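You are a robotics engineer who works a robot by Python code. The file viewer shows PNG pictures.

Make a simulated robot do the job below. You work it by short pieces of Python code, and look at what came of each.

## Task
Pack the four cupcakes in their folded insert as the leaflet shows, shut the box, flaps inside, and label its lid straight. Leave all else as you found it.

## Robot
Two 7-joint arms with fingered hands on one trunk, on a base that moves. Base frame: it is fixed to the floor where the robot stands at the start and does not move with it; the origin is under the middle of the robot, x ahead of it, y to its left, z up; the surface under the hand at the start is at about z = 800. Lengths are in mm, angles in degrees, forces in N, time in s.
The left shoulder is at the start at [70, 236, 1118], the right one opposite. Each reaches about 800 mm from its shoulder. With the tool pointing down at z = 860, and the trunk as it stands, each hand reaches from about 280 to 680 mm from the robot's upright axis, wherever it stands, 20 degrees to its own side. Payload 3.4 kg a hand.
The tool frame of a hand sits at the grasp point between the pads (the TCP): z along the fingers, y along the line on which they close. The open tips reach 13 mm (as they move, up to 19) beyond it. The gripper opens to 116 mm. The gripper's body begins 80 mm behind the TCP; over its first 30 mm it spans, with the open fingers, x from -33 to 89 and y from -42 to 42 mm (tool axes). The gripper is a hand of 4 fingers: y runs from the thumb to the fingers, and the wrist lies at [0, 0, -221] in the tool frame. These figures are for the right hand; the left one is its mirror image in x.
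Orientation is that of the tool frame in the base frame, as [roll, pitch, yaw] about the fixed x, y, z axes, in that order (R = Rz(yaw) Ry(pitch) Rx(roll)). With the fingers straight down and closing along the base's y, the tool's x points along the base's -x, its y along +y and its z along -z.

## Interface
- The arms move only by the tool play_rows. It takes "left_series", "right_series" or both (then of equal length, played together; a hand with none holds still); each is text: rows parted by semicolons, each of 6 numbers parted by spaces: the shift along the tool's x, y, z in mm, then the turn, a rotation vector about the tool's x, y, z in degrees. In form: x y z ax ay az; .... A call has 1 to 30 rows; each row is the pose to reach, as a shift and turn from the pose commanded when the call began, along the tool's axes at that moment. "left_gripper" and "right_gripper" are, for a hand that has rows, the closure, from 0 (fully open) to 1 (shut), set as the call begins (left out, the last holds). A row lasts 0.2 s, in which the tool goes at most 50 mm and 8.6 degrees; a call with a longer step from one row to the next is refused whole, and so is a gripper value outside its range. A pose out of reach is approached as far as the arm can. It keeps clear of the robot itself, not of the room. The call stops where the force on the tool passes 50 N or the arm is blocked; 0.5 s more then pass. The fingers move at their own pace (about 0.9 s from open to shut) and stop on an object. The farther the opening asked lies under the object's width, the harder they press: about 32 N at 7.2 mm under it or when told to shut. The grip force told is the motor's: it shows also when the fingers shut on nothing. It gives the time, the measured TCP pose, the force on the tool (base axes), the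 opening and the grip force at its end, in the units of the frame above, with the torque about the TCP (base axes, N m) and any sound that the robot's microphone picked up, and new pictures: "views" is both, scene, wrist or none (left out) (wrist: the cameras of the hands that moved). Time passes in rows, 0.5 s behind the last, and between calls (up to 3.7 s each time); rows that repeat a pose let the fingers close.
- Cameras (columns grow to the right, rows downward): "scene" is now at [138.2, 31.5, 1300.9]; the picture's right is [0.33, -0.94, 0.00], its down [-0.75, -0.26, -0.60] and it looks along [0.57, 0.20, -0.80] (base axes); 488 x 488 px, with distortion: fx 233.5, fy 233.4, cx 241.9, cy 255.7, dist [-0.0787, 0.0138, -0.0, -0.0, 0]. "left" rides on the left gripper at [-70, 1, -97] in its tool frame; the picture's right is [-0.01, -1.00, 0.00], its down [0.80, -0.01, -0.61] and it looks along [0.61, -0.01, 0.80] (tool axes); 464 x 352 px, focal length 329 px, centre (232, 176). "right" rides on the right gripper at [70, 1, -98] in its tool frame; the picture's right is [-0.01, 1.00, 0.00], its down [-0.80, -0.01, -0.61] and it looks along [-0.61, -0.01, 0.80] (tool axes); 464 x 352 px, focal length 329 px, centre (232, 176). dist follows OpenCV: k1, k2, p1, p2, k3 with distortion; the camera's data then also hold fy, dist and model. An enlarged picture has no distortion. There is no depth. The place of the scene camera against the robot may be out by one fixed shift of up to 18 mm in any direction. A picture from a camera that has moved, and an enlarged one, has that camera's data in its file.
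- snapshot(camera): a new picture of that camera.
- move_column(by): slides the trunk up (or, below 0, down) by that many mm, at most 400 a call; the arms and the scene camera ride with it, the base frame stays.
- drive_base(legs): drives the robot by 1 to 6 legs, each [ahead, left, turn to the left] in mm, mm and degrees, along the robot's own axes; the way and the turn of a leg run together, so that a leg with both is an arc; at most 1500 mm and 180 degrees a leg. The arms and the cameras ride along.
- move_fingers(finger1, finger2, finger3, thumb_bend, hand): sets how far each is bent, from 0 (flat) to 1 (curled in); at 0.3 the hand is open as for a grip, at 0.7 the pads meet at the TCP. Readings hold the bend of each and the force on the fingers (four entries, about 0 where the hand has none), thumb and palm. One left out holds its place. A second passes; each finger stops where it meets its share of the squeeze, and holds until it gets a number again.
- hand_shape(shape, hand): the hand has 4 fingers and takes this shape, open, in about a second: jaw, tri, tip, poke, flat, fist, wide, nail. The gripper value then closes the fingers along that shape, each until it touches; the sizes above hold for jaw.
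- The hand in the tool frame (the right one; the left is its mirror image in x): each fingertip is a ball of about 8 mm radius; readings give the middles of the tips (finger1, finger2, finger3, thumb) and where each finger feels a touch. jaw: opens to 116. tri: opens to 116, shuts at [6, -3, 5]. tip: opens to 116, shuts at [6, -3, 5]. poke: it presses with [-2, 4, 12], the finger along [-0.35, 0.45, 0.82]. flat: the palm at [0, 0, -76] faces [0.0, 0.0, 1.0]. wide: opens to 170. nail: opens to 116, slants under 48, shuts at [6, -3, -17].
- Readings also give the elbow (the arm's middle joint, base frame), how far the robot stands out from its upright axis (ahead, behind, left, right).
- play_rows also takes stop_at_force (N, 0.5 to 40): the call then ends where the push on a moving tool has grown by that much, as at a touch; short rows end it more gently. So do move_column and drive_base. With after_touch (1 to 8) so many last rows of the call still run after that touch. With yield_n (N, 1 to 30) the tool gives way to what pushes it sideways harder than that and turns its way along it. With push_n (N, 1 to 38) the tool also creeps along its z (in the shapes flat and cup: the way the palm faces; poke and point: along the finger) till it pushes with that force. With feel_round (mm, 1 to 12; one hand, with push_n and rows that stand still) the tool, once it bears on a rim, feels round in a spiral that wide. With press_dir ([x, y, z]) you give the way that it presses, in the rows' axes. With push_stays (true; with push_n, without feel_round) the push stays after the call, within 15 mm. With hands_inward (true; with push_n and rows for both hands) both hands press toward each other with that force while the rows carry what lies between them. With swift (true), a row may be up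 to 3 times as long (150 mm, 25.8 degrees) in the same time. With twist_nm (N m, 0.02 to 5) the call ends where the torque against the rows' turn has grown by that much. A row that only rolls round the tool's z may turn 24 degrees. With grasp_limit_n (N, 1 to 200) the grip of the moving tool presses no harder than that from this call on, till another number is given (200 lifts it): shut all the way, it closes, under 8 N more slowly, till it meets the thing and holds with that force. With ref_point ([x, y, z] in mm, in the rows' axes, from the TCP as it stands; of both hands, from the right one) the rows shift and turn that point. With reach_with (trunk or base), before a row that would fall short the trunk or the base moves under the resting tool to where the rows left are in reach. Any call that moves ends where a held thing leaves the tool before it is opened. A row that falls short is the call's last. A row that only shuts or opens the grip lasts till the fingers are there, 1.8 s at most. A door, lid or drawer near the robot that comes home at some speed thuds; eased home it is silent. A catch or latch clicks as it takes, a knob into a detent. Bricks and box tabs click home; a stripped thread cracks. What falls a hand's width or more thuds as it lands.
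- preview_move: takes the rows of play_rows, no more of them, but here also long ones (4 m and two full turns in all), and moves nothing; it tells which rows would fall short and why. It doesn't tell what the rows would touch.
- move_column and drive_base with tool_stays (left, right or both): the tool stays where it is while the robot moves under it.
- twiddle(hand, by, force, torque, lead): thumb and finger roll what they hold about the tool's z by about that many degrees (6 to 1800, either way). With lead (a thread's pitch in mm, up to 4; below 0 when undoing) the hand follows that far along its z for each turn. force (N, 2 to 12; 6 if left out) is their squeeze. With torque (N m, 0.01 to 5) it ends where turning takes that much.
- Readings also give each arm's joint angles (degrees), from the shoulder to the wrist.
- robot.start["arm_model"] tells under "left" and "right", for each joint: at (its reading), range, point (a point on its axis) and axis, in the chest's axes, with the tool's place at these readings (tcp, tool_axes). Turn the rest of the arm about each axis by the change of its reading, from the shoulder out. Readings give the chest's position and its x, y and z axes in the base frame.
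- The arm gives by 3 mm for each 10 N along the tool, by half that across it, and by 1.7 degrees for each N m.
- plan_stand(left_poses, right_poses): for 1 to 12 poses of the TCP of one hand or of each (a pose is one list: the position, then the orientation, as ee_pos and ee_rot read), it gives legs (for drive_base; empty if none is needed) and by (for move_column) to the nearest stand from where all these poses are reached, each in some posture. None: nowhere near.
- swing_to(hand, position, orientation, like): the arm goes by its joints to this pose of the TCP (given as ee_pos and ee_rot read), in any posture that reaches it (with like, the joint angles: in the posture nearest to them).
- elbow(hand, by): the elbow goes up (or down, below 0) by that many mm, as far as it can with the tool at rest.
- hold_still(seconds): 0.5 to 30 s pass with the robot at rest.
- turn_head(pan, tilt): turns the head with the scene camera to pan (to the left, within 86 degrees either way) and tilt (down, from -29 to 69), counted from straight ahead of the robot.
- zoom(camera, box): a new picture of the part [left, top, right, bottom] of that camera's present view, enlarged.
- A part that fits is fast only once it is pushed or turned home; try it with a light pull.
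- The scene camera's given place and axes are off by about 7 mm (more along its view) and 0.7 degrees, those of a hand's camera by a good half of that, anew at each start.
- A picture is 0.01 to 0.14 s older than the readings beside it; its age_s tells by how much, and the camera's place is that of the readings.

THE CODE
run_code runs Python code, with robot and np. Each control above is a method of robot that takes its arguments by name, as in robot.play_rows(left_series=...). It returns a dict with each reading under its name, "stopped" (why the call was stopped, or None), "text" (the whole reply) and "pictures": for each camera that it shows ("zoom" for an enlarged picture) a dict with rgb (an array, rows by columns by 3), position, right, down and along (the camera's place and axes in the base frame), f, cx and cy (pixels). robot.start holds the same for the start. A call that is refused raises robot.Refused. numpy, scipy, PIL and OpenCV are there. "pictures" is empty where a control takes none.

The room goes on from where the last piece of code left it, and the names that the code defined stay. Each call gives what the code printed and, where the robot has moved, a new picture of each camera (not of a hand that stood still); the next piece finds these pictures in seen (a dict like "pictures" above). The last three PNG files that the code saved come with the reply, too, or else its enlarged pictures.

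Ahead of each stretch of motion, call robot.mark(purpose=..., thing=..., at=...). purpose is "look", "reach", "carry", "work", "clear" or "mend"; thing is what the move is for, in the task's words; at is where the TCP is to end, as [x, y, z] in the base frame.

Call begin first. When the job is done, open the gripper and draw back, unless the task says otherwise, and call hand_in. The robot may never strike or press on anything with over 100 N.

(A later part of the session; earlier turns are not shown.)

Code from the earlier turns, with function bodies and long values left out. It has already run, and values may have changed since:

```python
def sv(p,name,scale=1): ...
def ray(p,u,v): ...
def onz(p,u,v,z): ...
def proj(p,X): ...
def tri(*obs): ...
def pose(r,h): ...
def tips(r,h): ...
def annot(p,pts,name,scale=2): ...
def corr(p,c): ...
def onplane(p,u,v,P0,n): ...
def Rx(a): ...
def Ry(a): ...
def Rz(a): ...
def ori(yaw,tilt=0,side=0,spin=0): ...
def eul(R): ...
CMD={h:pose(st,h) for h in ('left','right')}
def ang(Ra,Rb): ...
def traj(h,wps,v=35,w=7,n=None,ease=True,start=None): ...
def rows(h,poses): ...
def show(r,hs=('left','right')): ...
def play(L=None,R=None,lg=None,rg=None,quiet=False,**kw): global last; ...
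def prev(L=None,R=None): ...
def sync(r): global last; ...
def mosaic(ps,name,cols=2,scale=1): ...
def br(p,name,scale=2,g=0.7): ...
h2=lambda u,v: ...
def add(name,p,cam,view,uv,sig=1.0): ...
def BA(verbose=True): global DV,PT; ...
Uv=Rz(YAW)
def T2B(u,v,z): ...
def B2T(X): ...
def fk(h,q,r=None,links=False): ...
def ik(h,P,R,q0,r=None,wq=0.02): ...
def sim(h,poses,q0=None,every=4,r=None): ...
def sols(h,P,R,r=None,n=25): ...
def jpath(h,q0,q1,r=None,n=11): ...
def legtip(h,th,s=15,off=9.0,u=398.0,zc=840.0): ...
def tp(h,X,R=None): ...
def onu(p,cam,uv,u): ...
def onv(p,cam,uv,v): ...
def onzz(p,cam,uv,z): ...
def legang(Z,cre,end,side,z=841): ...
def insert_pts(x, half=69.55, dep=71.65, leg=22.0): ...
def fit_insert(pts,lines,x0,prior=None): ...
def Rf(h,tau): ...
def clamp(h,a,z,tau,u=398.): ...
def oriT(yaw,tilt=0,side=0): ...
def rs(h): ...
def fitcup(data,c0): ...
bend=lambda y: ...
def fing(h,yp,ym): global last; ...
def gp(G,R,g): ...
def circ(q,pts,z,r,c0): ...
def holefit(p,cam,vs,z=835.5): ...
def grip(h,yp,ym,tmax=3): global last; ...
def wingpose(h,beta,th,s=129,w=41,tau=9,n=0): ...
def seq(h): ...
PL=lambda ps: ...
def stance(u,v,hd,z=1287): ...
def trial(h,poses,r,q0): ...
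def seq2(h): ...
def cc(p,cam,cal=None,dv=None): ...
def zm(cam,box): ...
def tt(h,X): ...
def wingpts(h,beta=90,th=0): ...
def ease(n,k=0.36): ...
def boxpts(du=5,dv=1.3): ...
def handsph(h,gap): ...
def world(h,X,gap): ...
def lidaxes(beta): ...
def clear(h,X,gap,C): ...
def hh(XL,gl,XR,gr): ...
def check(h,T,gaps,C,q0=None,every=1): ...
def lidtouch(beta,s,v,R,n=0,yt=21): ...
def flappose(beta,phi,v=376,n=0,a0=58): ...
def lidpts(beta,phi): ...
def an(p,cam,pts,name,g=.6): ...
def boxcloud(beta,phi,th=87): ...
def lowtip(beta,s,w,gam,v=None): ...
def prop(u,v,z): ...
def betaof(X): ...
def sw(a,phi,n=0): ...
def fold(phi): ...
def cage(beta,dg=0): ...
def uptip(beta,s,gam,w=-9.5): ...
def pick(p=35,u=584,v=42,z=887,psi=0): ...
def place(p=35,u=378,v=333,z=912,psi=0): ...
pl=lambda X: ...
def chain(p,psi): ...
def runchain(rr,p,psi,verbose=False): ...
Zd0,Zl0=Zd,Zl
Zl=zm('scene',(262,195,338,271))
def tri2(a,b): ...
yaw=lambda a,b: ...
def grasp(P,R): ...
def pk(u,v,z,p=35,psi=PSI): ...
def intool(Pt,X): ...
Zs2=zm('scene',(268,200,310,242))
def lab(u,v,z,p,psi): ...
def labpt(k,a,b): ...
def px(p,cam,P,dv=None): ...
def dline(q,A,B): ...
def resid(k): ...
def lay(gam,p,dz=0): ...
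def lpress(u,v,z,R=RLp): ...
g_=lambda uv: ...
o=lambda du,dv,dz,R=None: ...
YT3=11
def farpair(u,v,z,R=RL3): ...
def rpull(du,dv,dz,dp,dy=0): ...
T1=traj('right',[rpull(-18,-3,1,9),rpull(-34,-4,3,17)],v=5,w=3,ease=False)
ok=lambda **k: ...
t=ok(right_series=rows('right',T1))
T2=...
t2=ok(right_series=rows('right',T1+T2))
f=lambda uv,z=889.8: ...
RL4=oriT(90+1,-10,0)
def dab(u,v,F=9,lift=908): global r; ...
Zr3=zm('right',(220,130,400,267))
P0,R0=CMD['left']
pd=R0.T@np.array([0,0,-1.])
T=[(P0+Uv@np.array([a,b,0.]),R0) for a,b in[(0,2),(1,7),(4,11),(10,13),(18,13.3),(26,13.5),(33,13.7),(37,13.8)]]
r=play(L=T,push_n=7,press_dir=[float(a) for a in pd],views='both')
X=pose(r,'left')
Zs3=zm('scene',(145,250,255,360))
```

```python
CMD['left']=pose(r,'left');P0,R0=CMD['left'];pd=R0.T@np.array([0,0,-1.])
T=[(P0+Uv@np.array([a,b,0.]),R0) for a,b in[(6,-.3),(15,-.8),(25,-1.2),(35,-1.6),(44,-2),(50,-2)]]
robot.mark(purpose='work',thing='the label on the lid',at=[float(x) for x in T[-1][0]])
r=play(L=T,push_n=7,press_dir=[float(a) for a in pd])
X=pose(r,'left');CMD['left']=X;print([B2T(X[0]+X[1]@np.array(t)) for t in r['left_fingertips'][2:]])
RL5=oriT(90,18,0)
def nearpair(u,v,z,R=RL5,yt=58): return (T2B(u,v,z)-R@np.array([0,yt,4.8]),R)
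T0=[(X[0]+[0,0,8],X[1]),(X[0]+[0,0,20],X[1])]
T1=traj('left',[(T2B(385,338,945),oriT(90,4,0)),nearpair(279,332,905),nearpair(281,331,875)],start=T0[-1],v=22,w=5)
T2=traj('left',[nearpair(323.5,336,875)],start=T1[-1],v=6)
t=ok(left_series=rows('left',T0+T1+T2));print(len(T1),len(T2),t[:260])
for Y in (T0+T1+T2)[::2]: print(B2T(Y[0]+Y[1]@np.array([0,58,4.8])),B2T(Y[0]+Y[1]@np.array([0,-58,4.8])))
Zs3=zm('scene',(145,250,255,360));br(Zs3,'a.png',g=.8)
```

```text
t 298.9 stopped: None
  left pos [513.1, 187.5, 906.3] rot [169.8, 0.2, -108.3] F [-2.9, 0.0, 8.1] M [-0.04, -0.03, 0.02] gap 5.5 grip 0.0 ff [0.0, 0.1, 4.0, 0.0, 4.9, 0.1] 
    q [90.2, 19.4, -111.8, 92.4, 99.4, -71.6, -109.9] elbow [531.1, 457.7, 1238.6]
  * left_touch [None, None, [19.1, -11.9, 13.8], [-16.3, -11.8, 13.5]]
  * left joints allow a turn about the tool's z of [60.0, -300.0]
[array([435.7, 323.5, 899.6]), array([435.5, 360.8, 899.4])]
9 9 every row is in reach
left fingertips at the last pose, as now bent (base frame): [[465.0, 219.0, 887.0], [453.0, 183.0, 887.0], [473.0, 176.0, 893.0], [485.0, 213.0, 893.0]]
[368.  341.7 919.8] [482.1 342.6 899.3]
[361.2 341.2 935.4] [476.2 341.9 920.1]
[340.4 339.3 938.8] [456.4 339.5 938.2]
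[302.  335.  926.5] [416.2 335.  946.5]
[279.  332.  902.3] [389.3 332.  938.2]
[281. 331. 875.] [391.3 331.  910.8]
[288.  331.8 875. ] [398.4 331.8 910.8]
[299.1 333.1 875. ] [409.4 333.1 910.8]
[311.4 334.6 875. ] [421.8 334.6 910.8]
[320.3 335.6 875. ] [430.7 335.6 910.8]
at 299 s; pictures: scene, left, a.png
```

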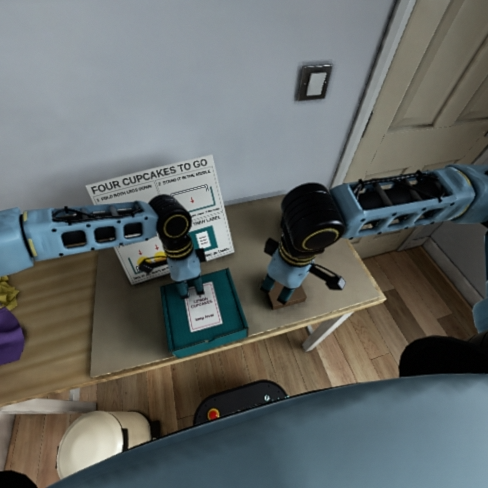

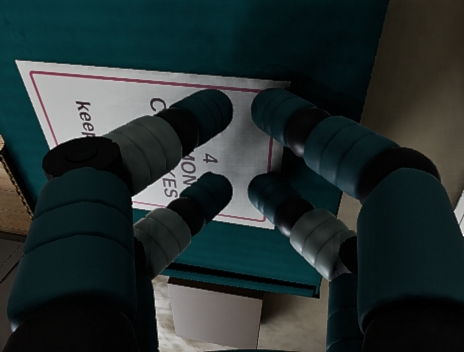

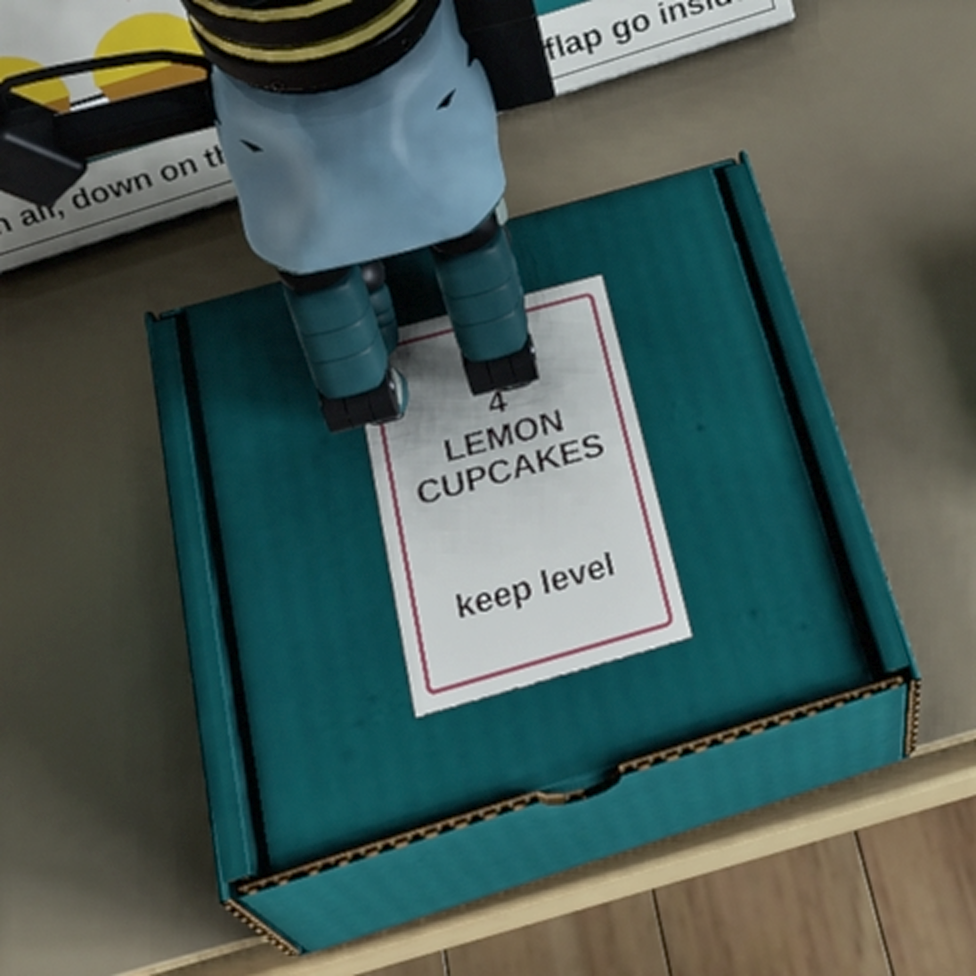

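```python
P0,R0=CMD['left'];pd=R0.T@np.array([0,0,-1.])
T=[(P0+Uv@np.array([a,b,0.]),R0) for a,b in[(1,-5),(1,-13),(-2,-20),(-9,-22.5),(-18,-22.7),(-27,-22.9),(-33,-23)]]
r=play(L=T,push_n=6,press_dir=[float(a) for a in pd])
X=pose(r,'left');CMD['left']=X;print([B2T(X[0]+X[1]@np.array(t)) for t in r['left_fingertips'][2:]])
Zs4=zm('scene',(145,250,255,360));br(Zs4,'a.png',g=.8)
```

```text
t 300.9 stopped: None
  left pos [476.9, 175.4, 906.4] rot [169.9, 0.1, -108.1] F [0.5, -0.3, 1.1] M [-0.03, -0.02, -0.03] gap 6.2 grip 0.1 ff [0.0, 0.0, 1.1, 0.1, 0.1, 0.1] 
    q [89.8, 17.4, -111.2, 97.4, 97.3, -70.9, -102.3] elbow [529.3, 447.7, 1237.4]
  * left_touch [None, None, [18.7, -12.5, 14.0], None]
  * left joints allow a turn about the tool's z of [70.0, -280.0]
[array([406.4, 300.4, 899.8]), array([405.3, 338.2, 899.8])]
at 301 s; pictures: scene, left, a.png
```

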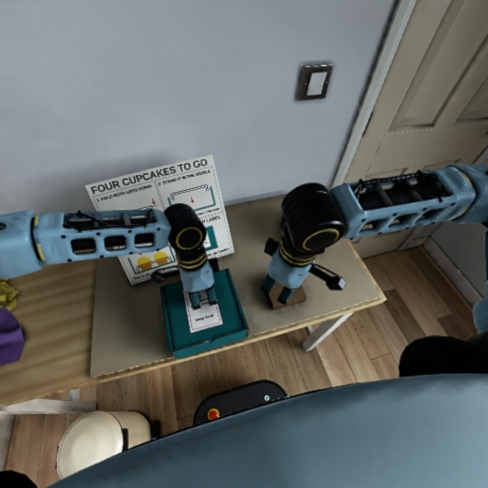

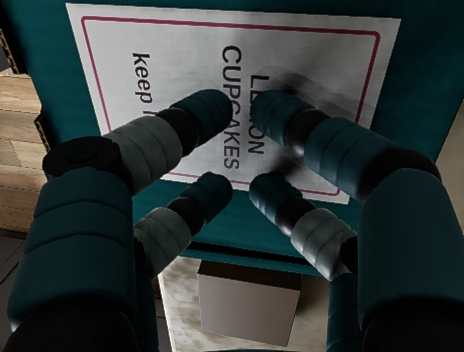

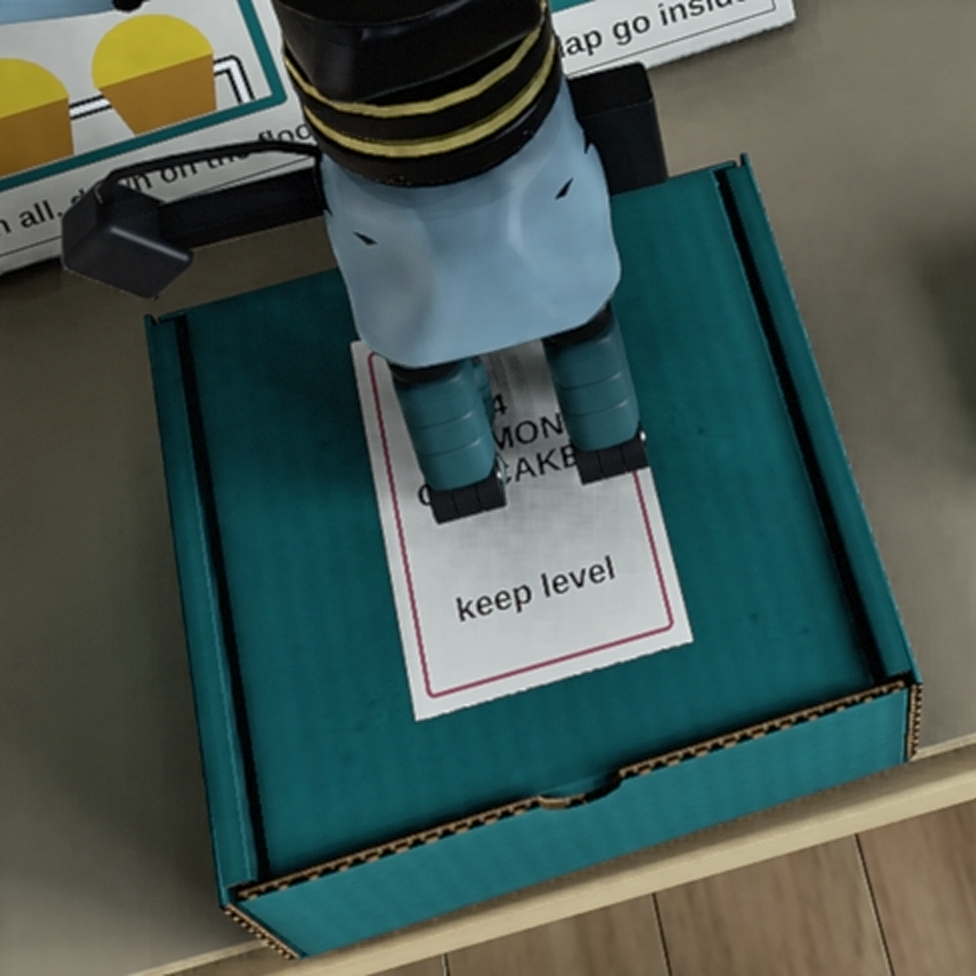

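```python
P0,R0=CMD['left'];pd=R0.T@np.array([0,0,-1.])
T=[(P0+Uv@np.array([a,0.005*a,-1.0+0.028*a]),R0) for a in(0,-3,-9,-16,-23,-30,-37,-44,-51,-57,-62,-65,-66)]
r=play(L=T,push_n=7,press_dir=[float(a) for a in pd])
X=pose(r,'left');CMD['left']=X;print([B2T(X[0]+X[1]@np.array(t)) for t in r['left_fingertips'][2:]])
Zs4=zm('scene',(145,250,255,360));br(Zs4,'a.png',g=.8)
```

```text
t 304.2 stopped: None
  left pos [414.8, 196.2, 904.3] rot [170.0, 0.4, -108.1] F [1.6, -1.3, 6.3] M [-0.01, -0.11, -0.04] gap 6.5 grip 0.0 ff [0.0, 0.0, 1.0, 0.1, 5.9, 0.0] 
    q [89.8, 19.0, -112.3, 111.0, 92.0, -69.1, -89.7] elbow [527.0, 454.9, 1233.1]
  * left_touch [None, None, [20.8, -11.0, 14.1], [-16.7, -11.7, 13.8]]
  * left joints allow a turn about the tool's z of [80.0, -260.0]
[array([339.8, 298.9, 896.9]), array([339.5, 337.3, 897.3])]
at 304 s; pictures: scene, left, a.png
```

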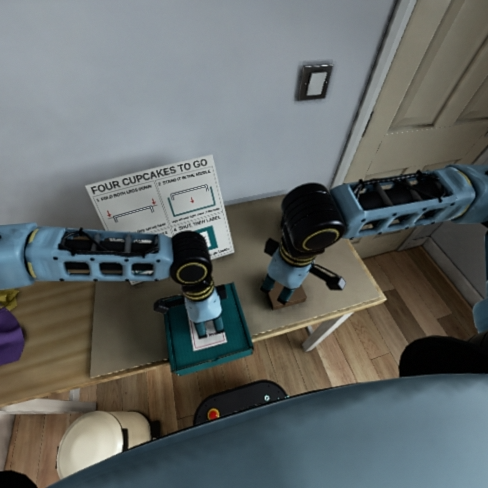

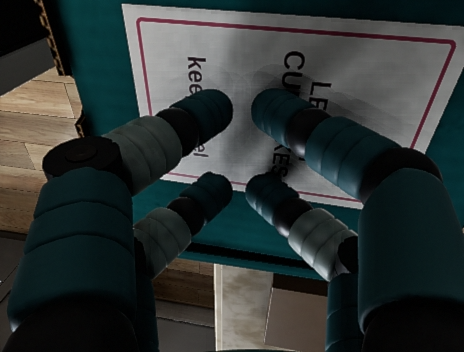

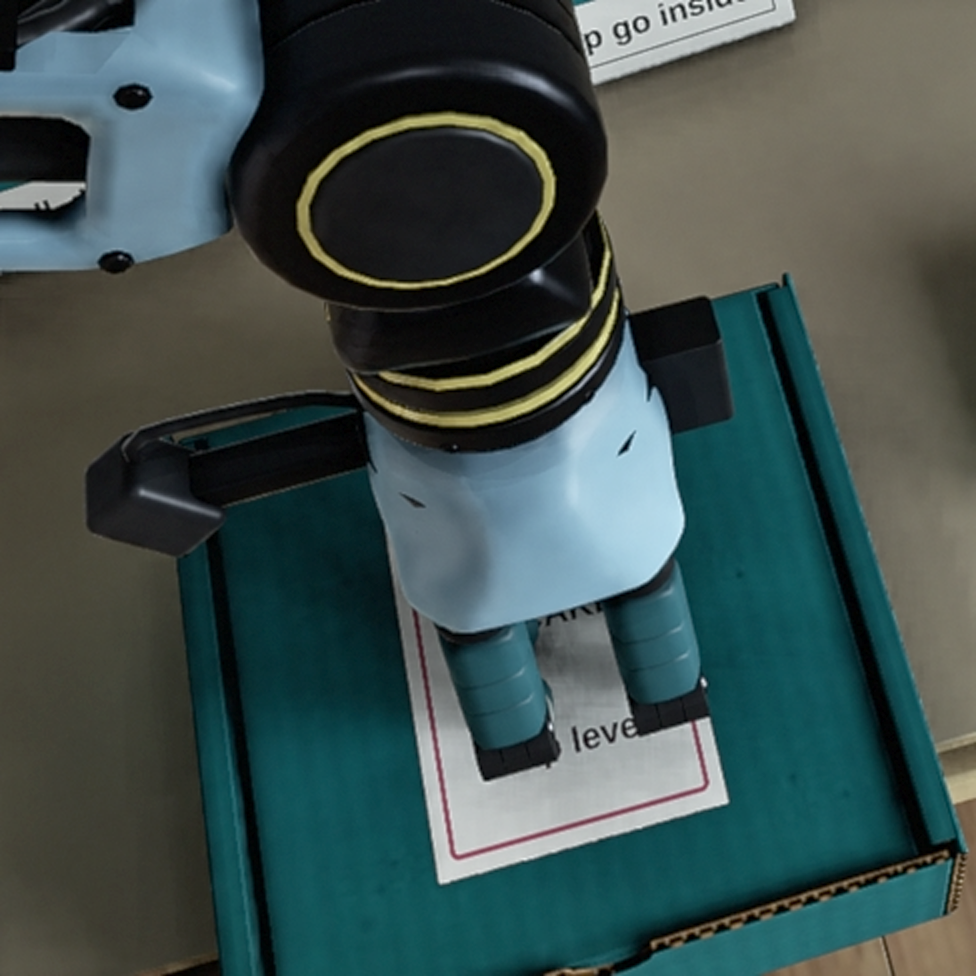

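```python
Zs5=zm('scene',(145,270,265,390));br(Zs5,'a.png',g=.8)
PL9=robot.snapshot(camera='left')['pictures']['left'];br(PL9,'b.png',g=.6)
print(onzz(Zs4,'S',(787,273),889.8),onzz(Zs4,'S',(965,853),889.8),onzz(Zs4,'S',(439,884),888),onzz(Zs4,'S',(729,803),888))
```

```text
[433.1 240.4 889.8] [259.3 237.4 889.8] [288.2 368.8 888. ] [287.9 292.8 888. ]
at 304 s; pictures: a.png, b.png
```

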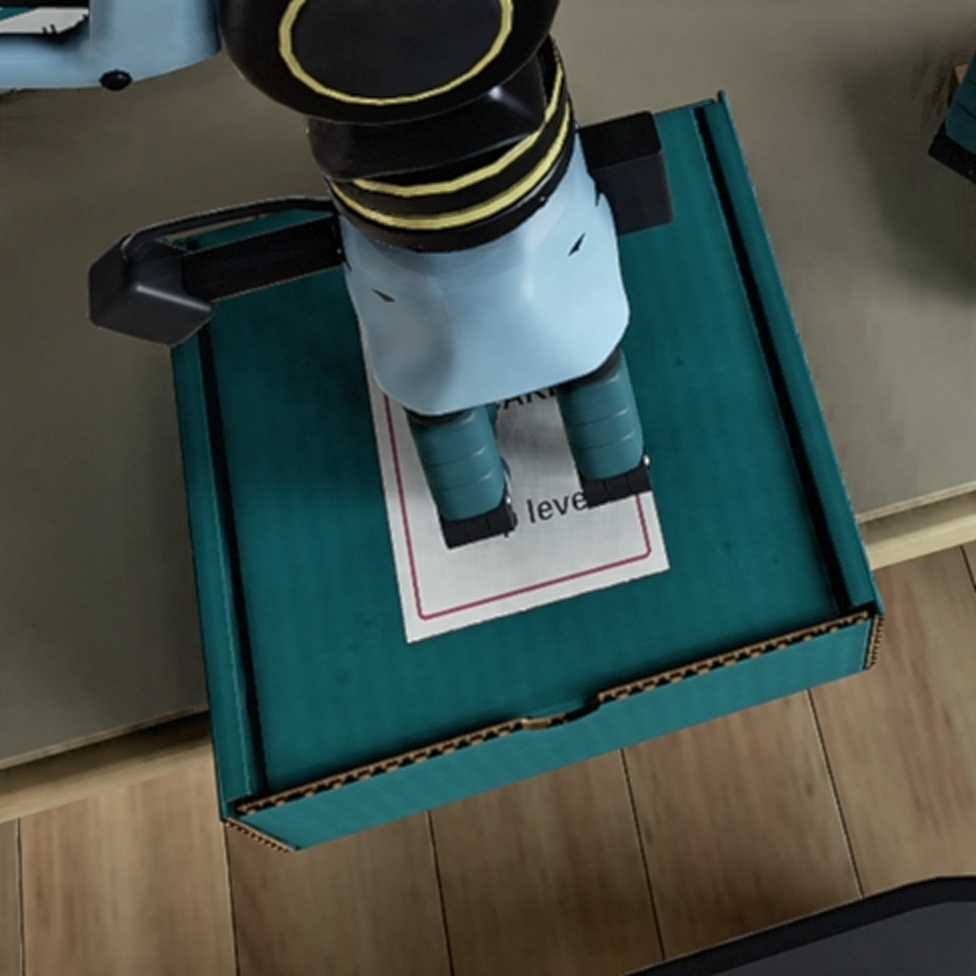

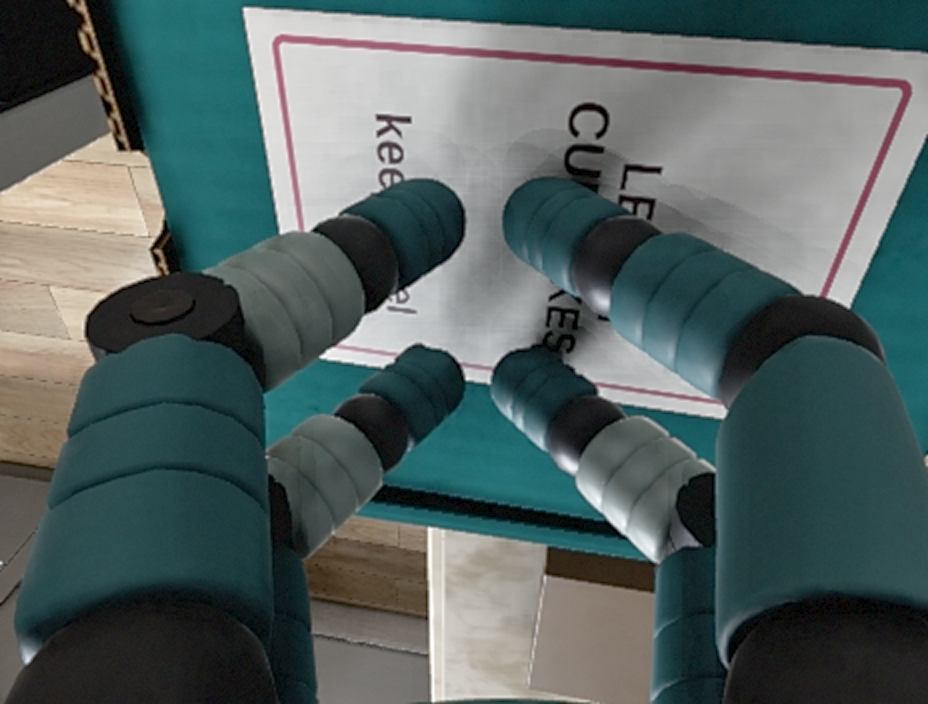

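```python
print('FL',onzz(Zs5,'S',(221,819),889.8),'FR',onzz(Zs5,'S',(883,612),889.8))
X=CMD['left']
T0=[(X[0]+[0,0,9],X[1]),(X[0]+[0,0,22],X[1])]
T1=traj('left',[(T2B(310,324,938),oriT(90,2,0)),nearpair(236,330,905),nearpair(238,330.5,875)],start=T0[-1],v=14,w=4.5)
T2=traj('left',[nearpair(323,338,875)],start=T1[-1],v=8)
t=ok(left_series=rows('left',T0+T1+T2));print(len(T1),len(T2),t[:260])
for Y in (T0+T1): print(B2T(Y[0]+Y[1]@np.array([0,58,4.8])),B2T(Y[0]+Y[1]@np.array([0,-58,4.8])))
if t.startswith('every'):
    robot.mark(purpose='mend',thing='the box that was dragged toward the table edge',at=[float(x) for x in T2[-1][0]])
    r=play(L=T0+T1,lg=1-100/116,views='both')
    X=pose(r,'left');print([B2T(X[0]+X[1]@np.array(t)) for t in r['left_fingertips']])
    br(r['pictures']['left'],'b.png',g=.6)
```

```text
FL [256.6 423.6 889.8] FR [259.7 237.  889.8]
11 13 every row is in reach
left fingertips at the last pose, as now bent (base frame): [[462.0, 222.0, 888.0], [450.0, 186.0, 888.0], [469.0, 180.0, 893.0], [482.0, 215.0, 894.0]]
[272.  318.2 918.6] [386.3 319.5 898.5]
[272.  318.2 931.6] [386.3 319.5 911.5]
[267.8 319.3 932.9] [382.7 320.4 917.3]
[263.1 320.6 933.8] [378.7 321.4 923.4]
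[257.8 322.2 933.6] [373.7 322.6 929.9]
[252.1 324.  931.1] [368.1 324.  935.3]
[245.6 326.1 925.7] [360.9 326.1 938.8]
[239.3 328.3 918.3] [353.1 328.3 940.7]
[235.9 329.8 909.9] [347.6 329.8 941.1]
[236.  330.  902.6] [346.3 330.  938.4]
[236.2 330.1 893.7] [346.6 330.1 929.5]
[236.9 330.2 884. ] [347.2 330.2 919.9]
[238.  330.5 875. ] [348.3 330.5 910.8]
t 307.4 stopped: None
  left pos [380.5, 220.1, 896.0] rot [-162.4, 0.0, -108.4] F [-0.3, 0.5, 1.0] M [0.04, 0.04, 0.01] gap 100.5 grip 0.0 ff [0.0, 0.0, 0.1, 0.1, 0.1, 0.0] 
    q [93.3, 9.7, -123.8, 132.9, 53.9, -75.4, -47.4] elbow [521.3, 413.1, 1249.1]
  * left joints allow a turn about the tool's z of [140.0, -310.0]
[array([235.9, 348.4, 873.6]), array([236.1, 311.3, 874.3]), array([346.2, 311.7, 909.7]), array([346.3, 349.5, 909.4])]
at 307 s; pictures: scene, left, b.png
```

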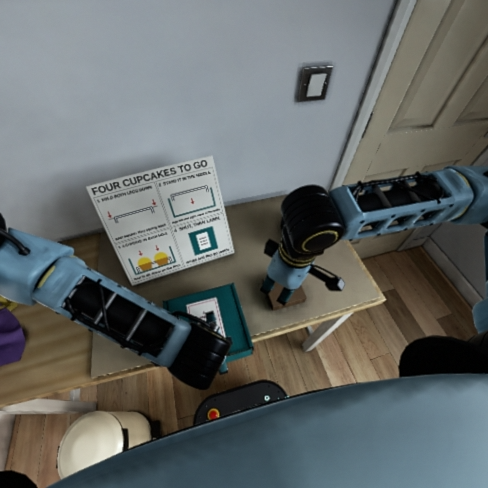

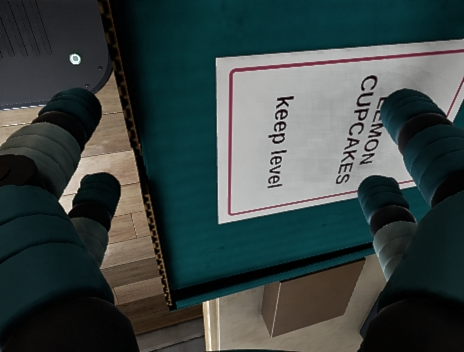

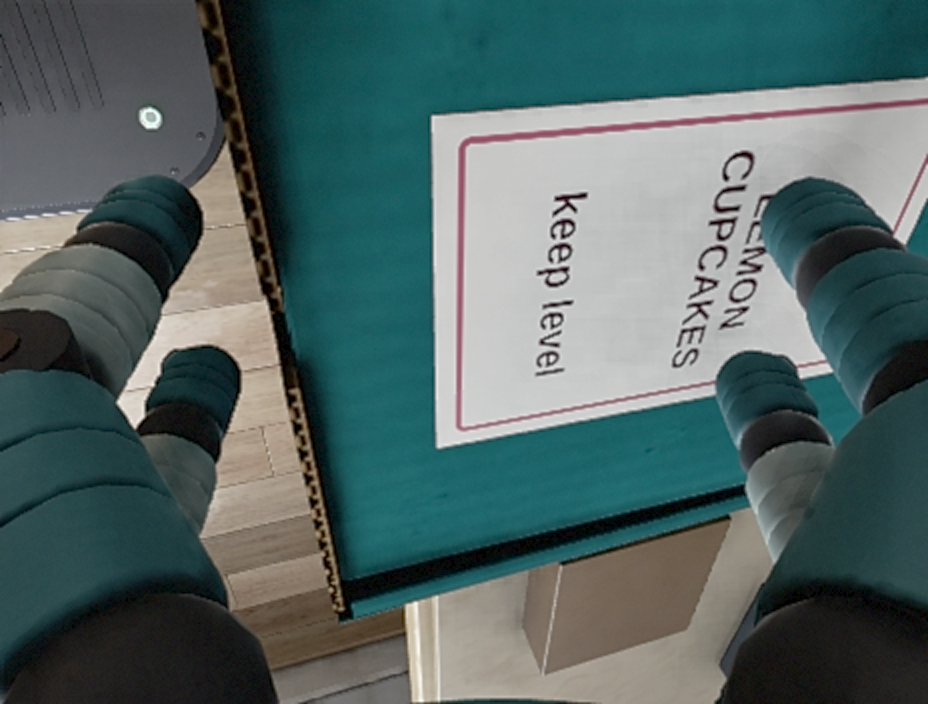

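```python
sync(r)
T2=traj('left',[nearpair(322.5,337,875)],v=7)
r=play(L=T2,stop_at_force=10,views='both')
X=pose(r,'left');print([B2T(X[0]+X[1]@np.array(t)) for t in r['left_fingertips']])
br(r['pictures']['left'],'b.png',g=.6)
Zs6=zm('scene',(140,240,260,360));br(Zs6,'a.png',g=.8)
```

```text
t 312.1 stopped: None
  left pos [464.8, 198.6, 896.6] rot [-162.1, -0.1, -108.6] F [-0.7, -0.1, 1.1] M [0.03, 0.04, 0.01] gap 100.5 grip 0.0 ff [0.2, 1.0, 0.0, 0.1, 0.0, 0.0] 
    q [97.0, 16.7, -124.0, 122.8, 58.7, -66.3, -63.8] elbow [526.4, 449.2, 1264.9]
  * left_touch [None, [18.6, 51.3, 7.3], None, None]
  * left joints allow a turn about the tool's z of [130.0, -320.0]
[array([322.8, 355.2, 873.9]), array([322.9, 318.1, 874.7]), array([432.9, 318.2, 910.6]), array([433.1, 356. , 910.3])]
at 312 s; pictures: scene, left, b.png, a.png
```

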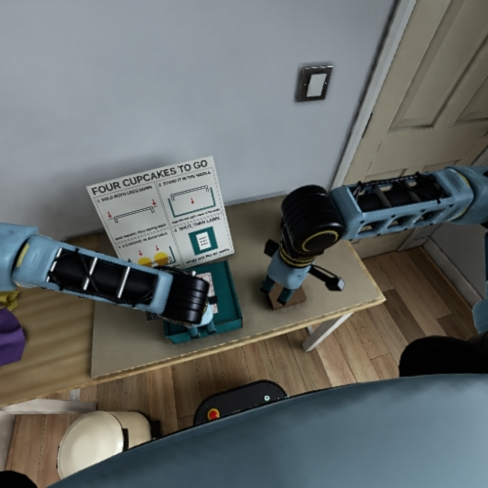

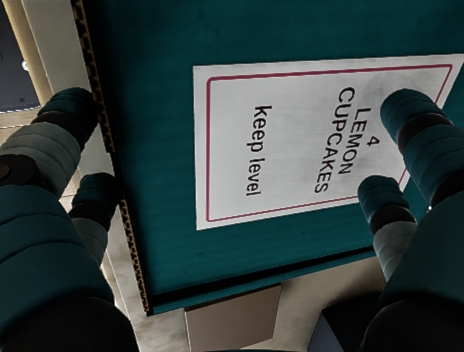

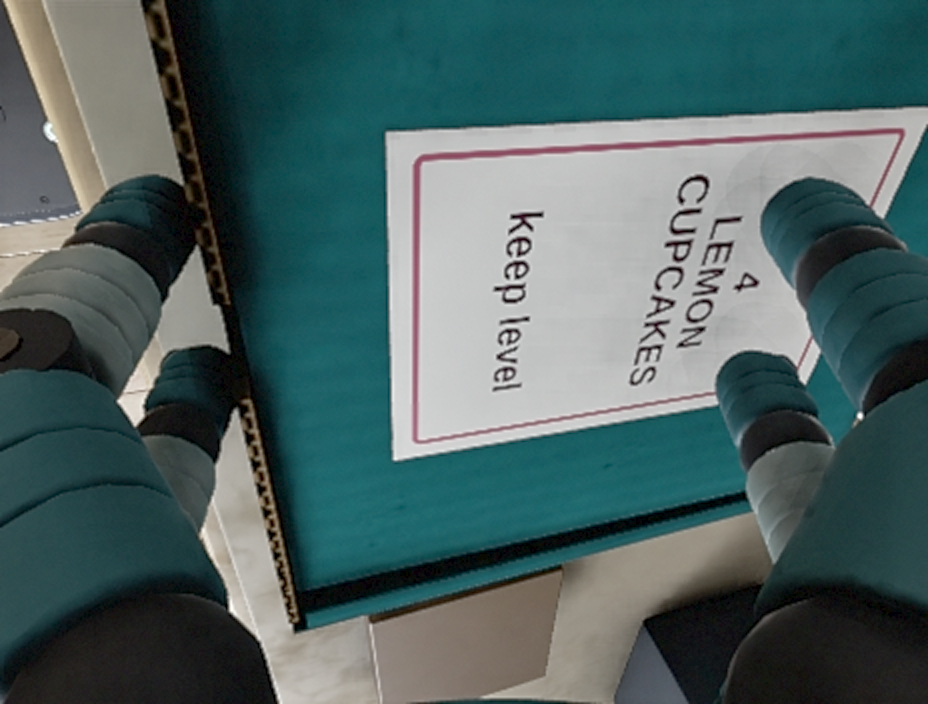

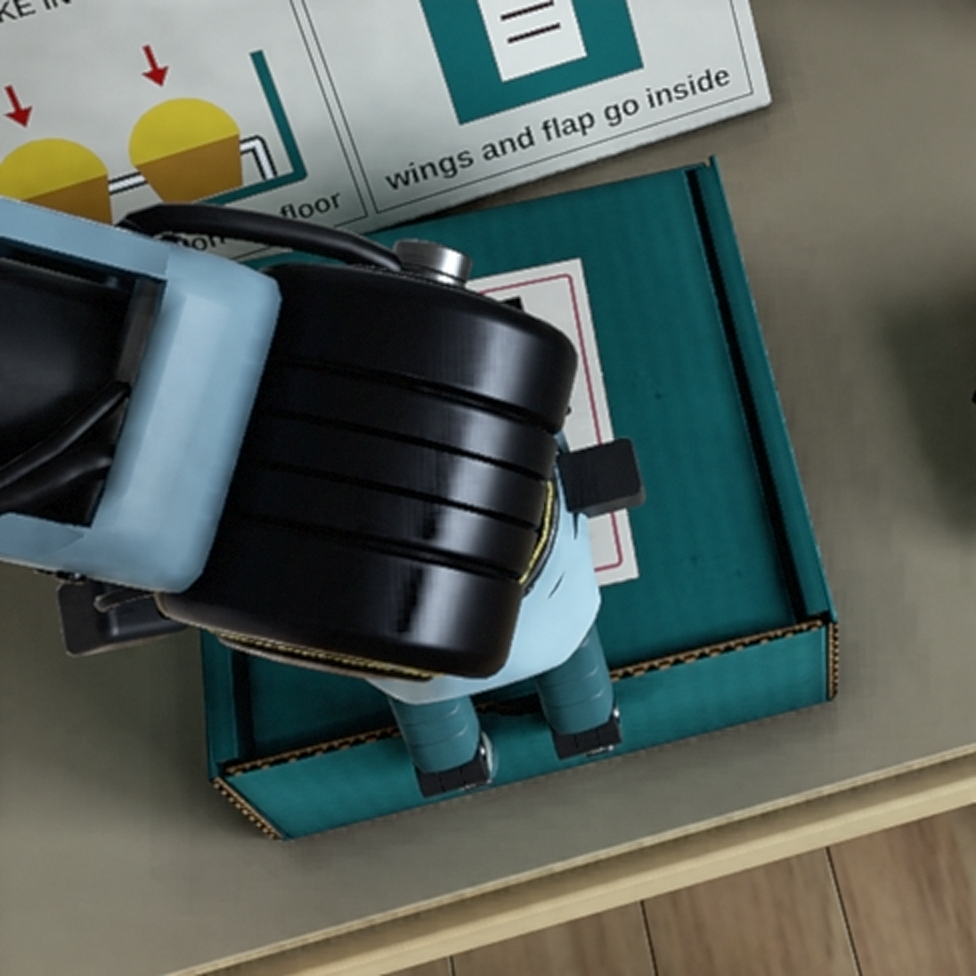

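```python
PLa=r['pictures']['left'];sync(r)
NL_,NR_=onzz(PLa,'L',(386,131),888.3),onzz(PLa,'L',(393,460),888.3);print(NL_,NR_,onzz(Zs6,'S',(638,577),888.3),tri2((PLa,'L',(393,460)),(Zs6,'S',(638,577))))
RL6=oriT(89,8,0)
def fp(u,v,z,R=RL6): return (T2B(u,v,z)-R@np.array([0,-58,4.8]),R)
uc,vc=NR_[0]+14,NR_[1]+11+19
T=traj('left',[nearpair(312,335,878),fp(395,vc+4,912,oriT(89.5,12)),fp(uc,vc,902)],v=14,w=4,ease=False)
t=ok(left_series=rows('left',T));print(len(T),t[:100],[B2T(Y[0]+Y[1]@np.array([0,58,4.8])) for Y in T])
if t.startswith('every'):
    robot.mark(purpose='work',thing='the label on the lid',at=[float(x) for x in fp(uc,vc,897)[0]])
    r=play(L=T,quiet=True);CMD['left']=pose(r,'left');pd=CMD['left'][1].T@np.array([0,0,-1.])
    r=play(L=[CMD['left']]*5,push_n=9,press_dir=[float(a) for a in pd],views='both')
    X=pose(r,'left');CMD['left']=X;print([B2T(X[0]+X[1]@np.array(t)) for t in r['left_fingertips']])
    br(r['pictures']['left'],'b.png',g=.6)
```

```text
[363.9 370.8 888.3] [360.8 294.9 888.3] [363.5 297.9 888.3] (array([361.1, 298. , 891.8]), 1.0)
5 every row is in reach
left fingertips at the last pose, as now bent (base frame): [[358.0, 246.0, 88 [array([311.2, 334.9, 878.3]), array([298.1, 332.6, 883.2]), array([285. , 330.4, 887.1]), array([272.3, 328.6, 888.3]), array([259.9, 326.9, 885.9])]
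t 315.4 stopped: None
  left pos [403.6, 209.5, 889.3] rot [-170.9, 0.2, -110.0] F [-0.9, 0.5, 8.8] M [-0.18, -0.46, 0.05] gap 100.7 grip 0.0 ff [0.0, 0.0, 4.5, 0.1, 3.5, 0.0] 
    q [95.2, 14.0, -122.5, 125.4, 65.9, -65.7, -63.6] elbow [525.3, 434.8, 1258.4]
  * left_mean force [-0.39, 0.11, 3.31]
  * left_touch [None, None, [19.0, -59.3, 10.2], [-18.3, -58.1, 10.0]]
  * right_mean force [0.17, -0.08, 0.11]
  * left joints allow a turn about the tool's z of [120.0, -290.0]
[array([259. , 347.4, 875.1]), array([259.1, 309.7, 875.8]), array([372.9, 307.6, 893.4]), array([374.8, 345.9, 895. ])]
at 315 s; pictures: scene, left, b.png
```

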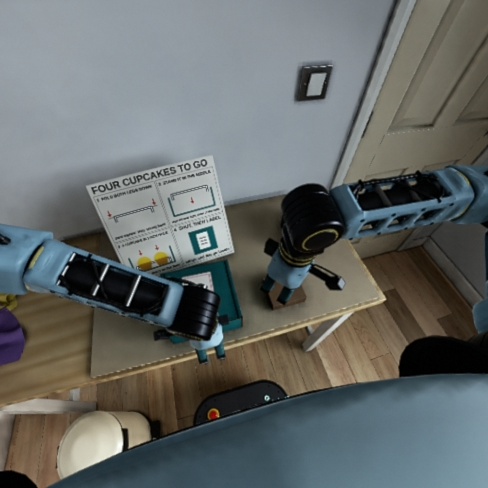

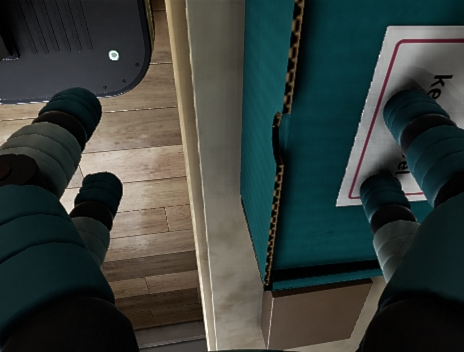

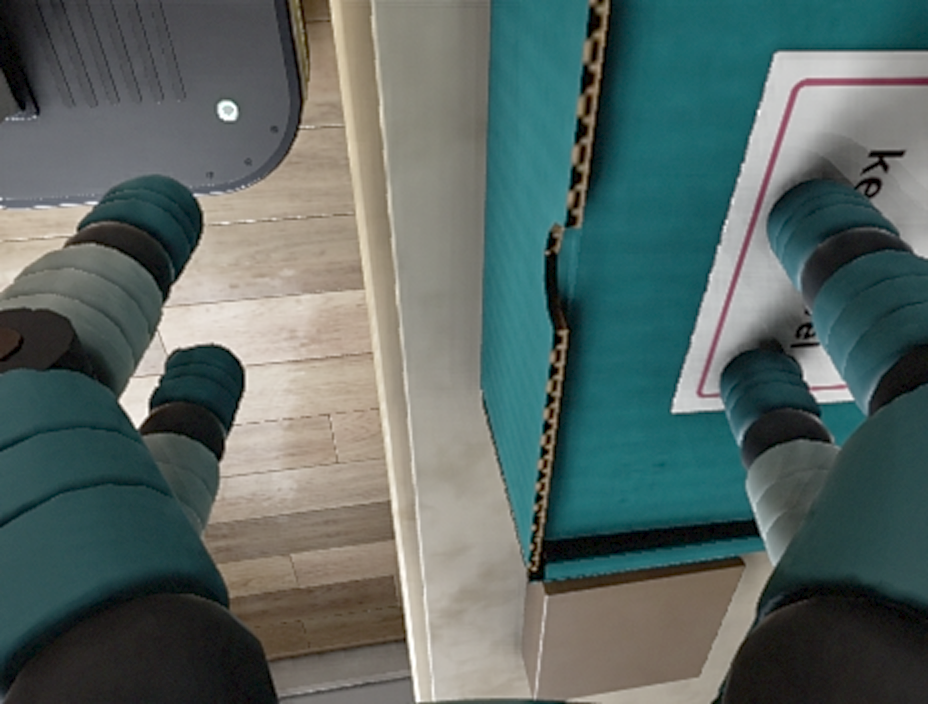

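```python
X=CMD['left'];p=B2T(X[0])
TL=[(X[0]+[0,0,10],X[1])]
TL+=traj('left',[(X[0]+[0,0,45],X[1]),(T2B(330,430,985),oriT(88,4,0)),(T2B(345,560,1000),oriT(85,0,0))],start=TL[0],v=32,w=6)
TR=[CMD['right']]*len(TL)
t=ok(left_series=rows('left',TL));print(len(TL),t[:100])
if t.startswith('every'):
    robot.mark(purpose='clear',thing='the labelled box',at=[float(x) for x in TL[-1][0]])
    r=play(L=TL,R=TR,lg=0,rg=0,views='both')
    Zf=zm('scene',(140,240,260,360));br(Zf,'a.png',g=.8)
    br(r['pictures']['left'],'b.png',g=.6);br(r['pictures']['right'],'c.png',g=.7)
```

```text
12 every row is in reach
left fingertips at the last pose, as now bent (base frame): [[463.0, 460.0, 99
t 319.1 stopped: None
  left pos [508.7, 419.9, 996.1] rot [179.2, -0.2, -113.5] F [-0.9, -0.8, -0.4] M [0.05, 0.01, 0.0] gap 115.5 grip 0.1 ff [0.0, 0.0, 0.0, 0.1, 0.0, 0.0] 
    q [116.7, 77.7, -124.0, 137.8, 88.6, -81.0, -126.4] elbow [417.4, 706.5, 1268.8]
  right pos [372.5, 36.3, 994.0] rot [-176.8, 3.9, -158.4] F [-0.2, 0.2, 0.0] M [0.0, 0.01, -0.02] gap 115.7 grip 0.1 ff [0.0, 0.0, 0.0, 0.1, 0.1, 0.1] 
    q [87.9, 56.8, -95.6, 140.9, 78.4, -85.6, -45.4] elbow [199.3, -219.6, 1238.1]
  * left joints allow a turn about the tool's z of [40.0, -290.0]
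  * right joints allow a turn about the tool's z of [220.0, -120.0]
at 319 s; pictures: scene, right, left, a.png, b.png, c.png
```

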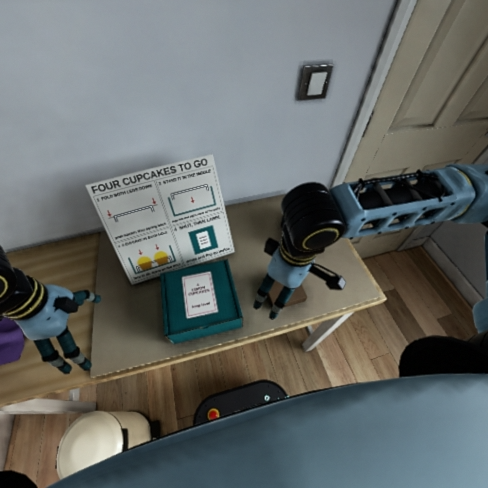

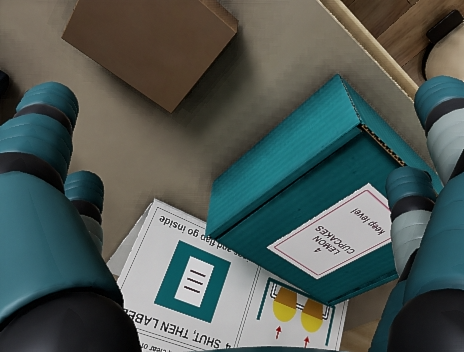

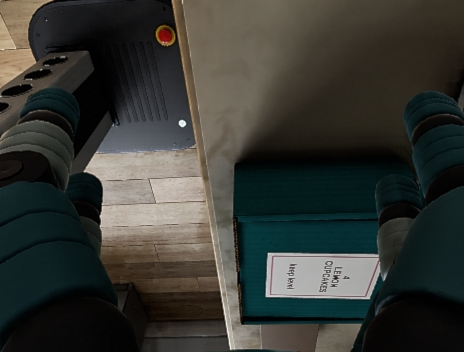

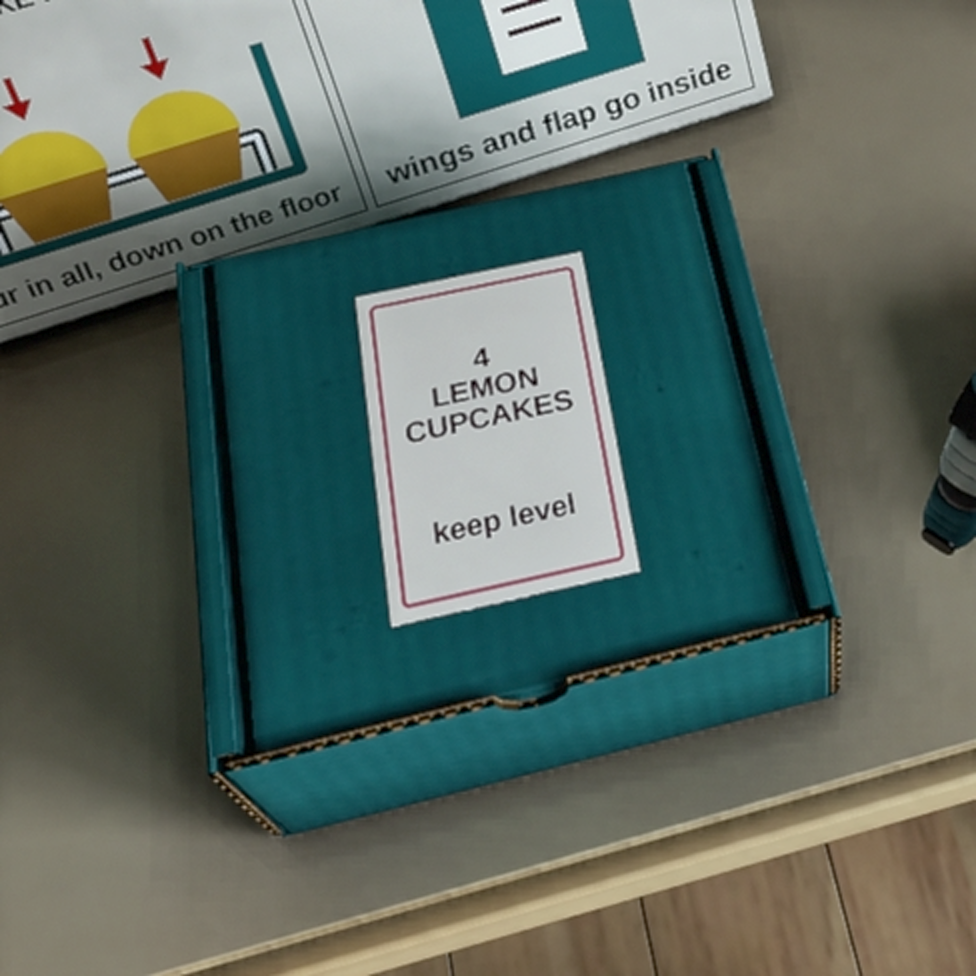

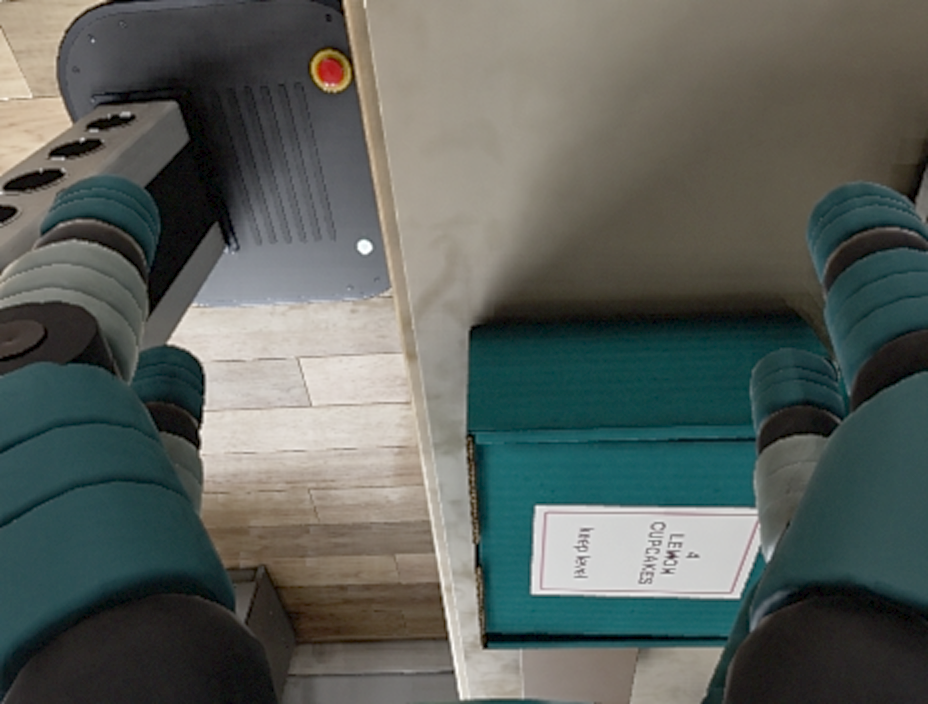

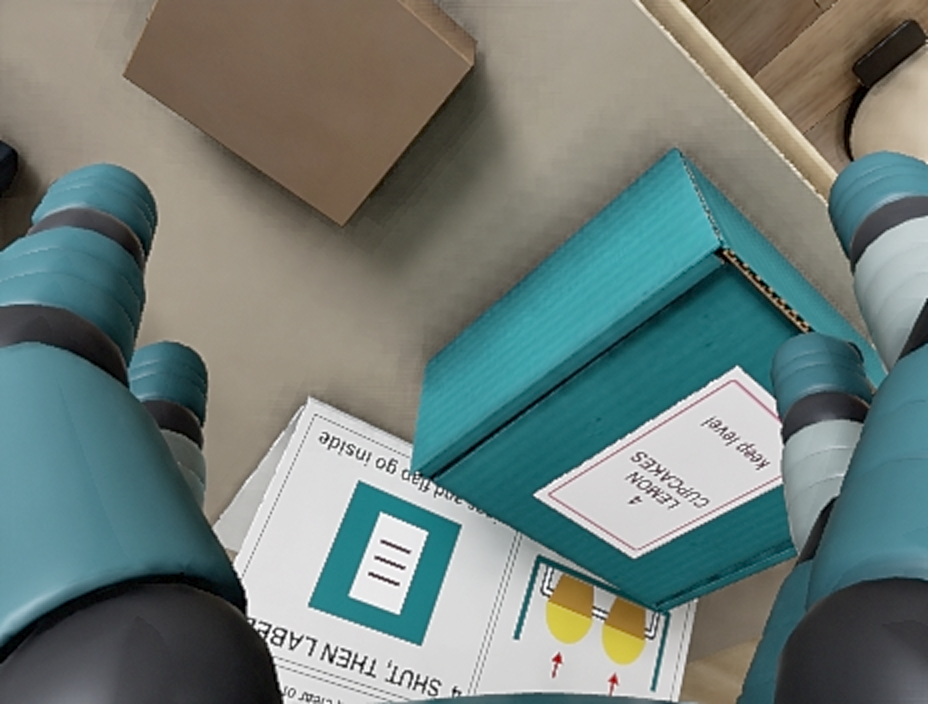

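```python
f=lambda uv,z=889.8:onzz(Zf,'S',uv,z)
BL,BR,FR,FL=f((177,264)),f((717,149)),f((839,615)),f((209,774))
a,b,c,d=f((355,297),890),f((582,251),890),f((641,571),887),f((391,628),887)
print('box',BL,BR,FR,FL,'centre',(BL+BR+FR+FL)/4,'yaw',yaw(FL,BL),yaw(FR,BR),yaw(FR,FL)-90,yaw(BR,BL)-90)
print('label',a,b,c,d,'centre',(a+b+c+d)/4,'yaw',yaw(d,a),yaw(c,b),yaw(c,d)-90,yaw(b,a)-90)
print('dispenser corner before',onzz(Zl,'S',(417,660),882),'after',onzz(Zs2,'S',(680,848),882))
print('leaflet foot now',f((773,97),811.4),'before',onzz(Zd0,'S',(762,192),811.4))
PRf=r['pictures']['right'];print('block',onzz(PRf,'R',(343,226),838.5),onzz(PRf,'R',(123,76),838.5),onzz(PRf,'R',(473,62),838.5))
```

```text
box [510.2 426.1 889.8] [506.5 239.4 889.8] [333.5 243.  889.8] [336.8 429.6 889.8] centre [421.7 334.5 889.8] yaw -1.1638035866874141 -1.1653396671944933 -1.0064990359341124 -1.1603149603203633
label [481.3 369.6 890. ] [478.4 293.2 890. ] [363.9 297.5 887. ] [366.6 373.8 887. ] centre [422.5 333.5 888.5] yaw -2.1073723972783878 -2.1705884323295077 -2.009504212643293 -2.1738992196172546
dispenser corner before [529.1  19.6 882. ] after [530.5  19.2 882. ]
leaflet foot now [576.5 203.7 811.4] before [577.  203.7 811.4]
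block [442.3 150.3 838.5] [442.8  51.9 838.5] [353.1 149.6 838.5]
at 319 s; pictures: none, as the robot has not moved
```

Request:
hand_in()

```text
Handed in.
```

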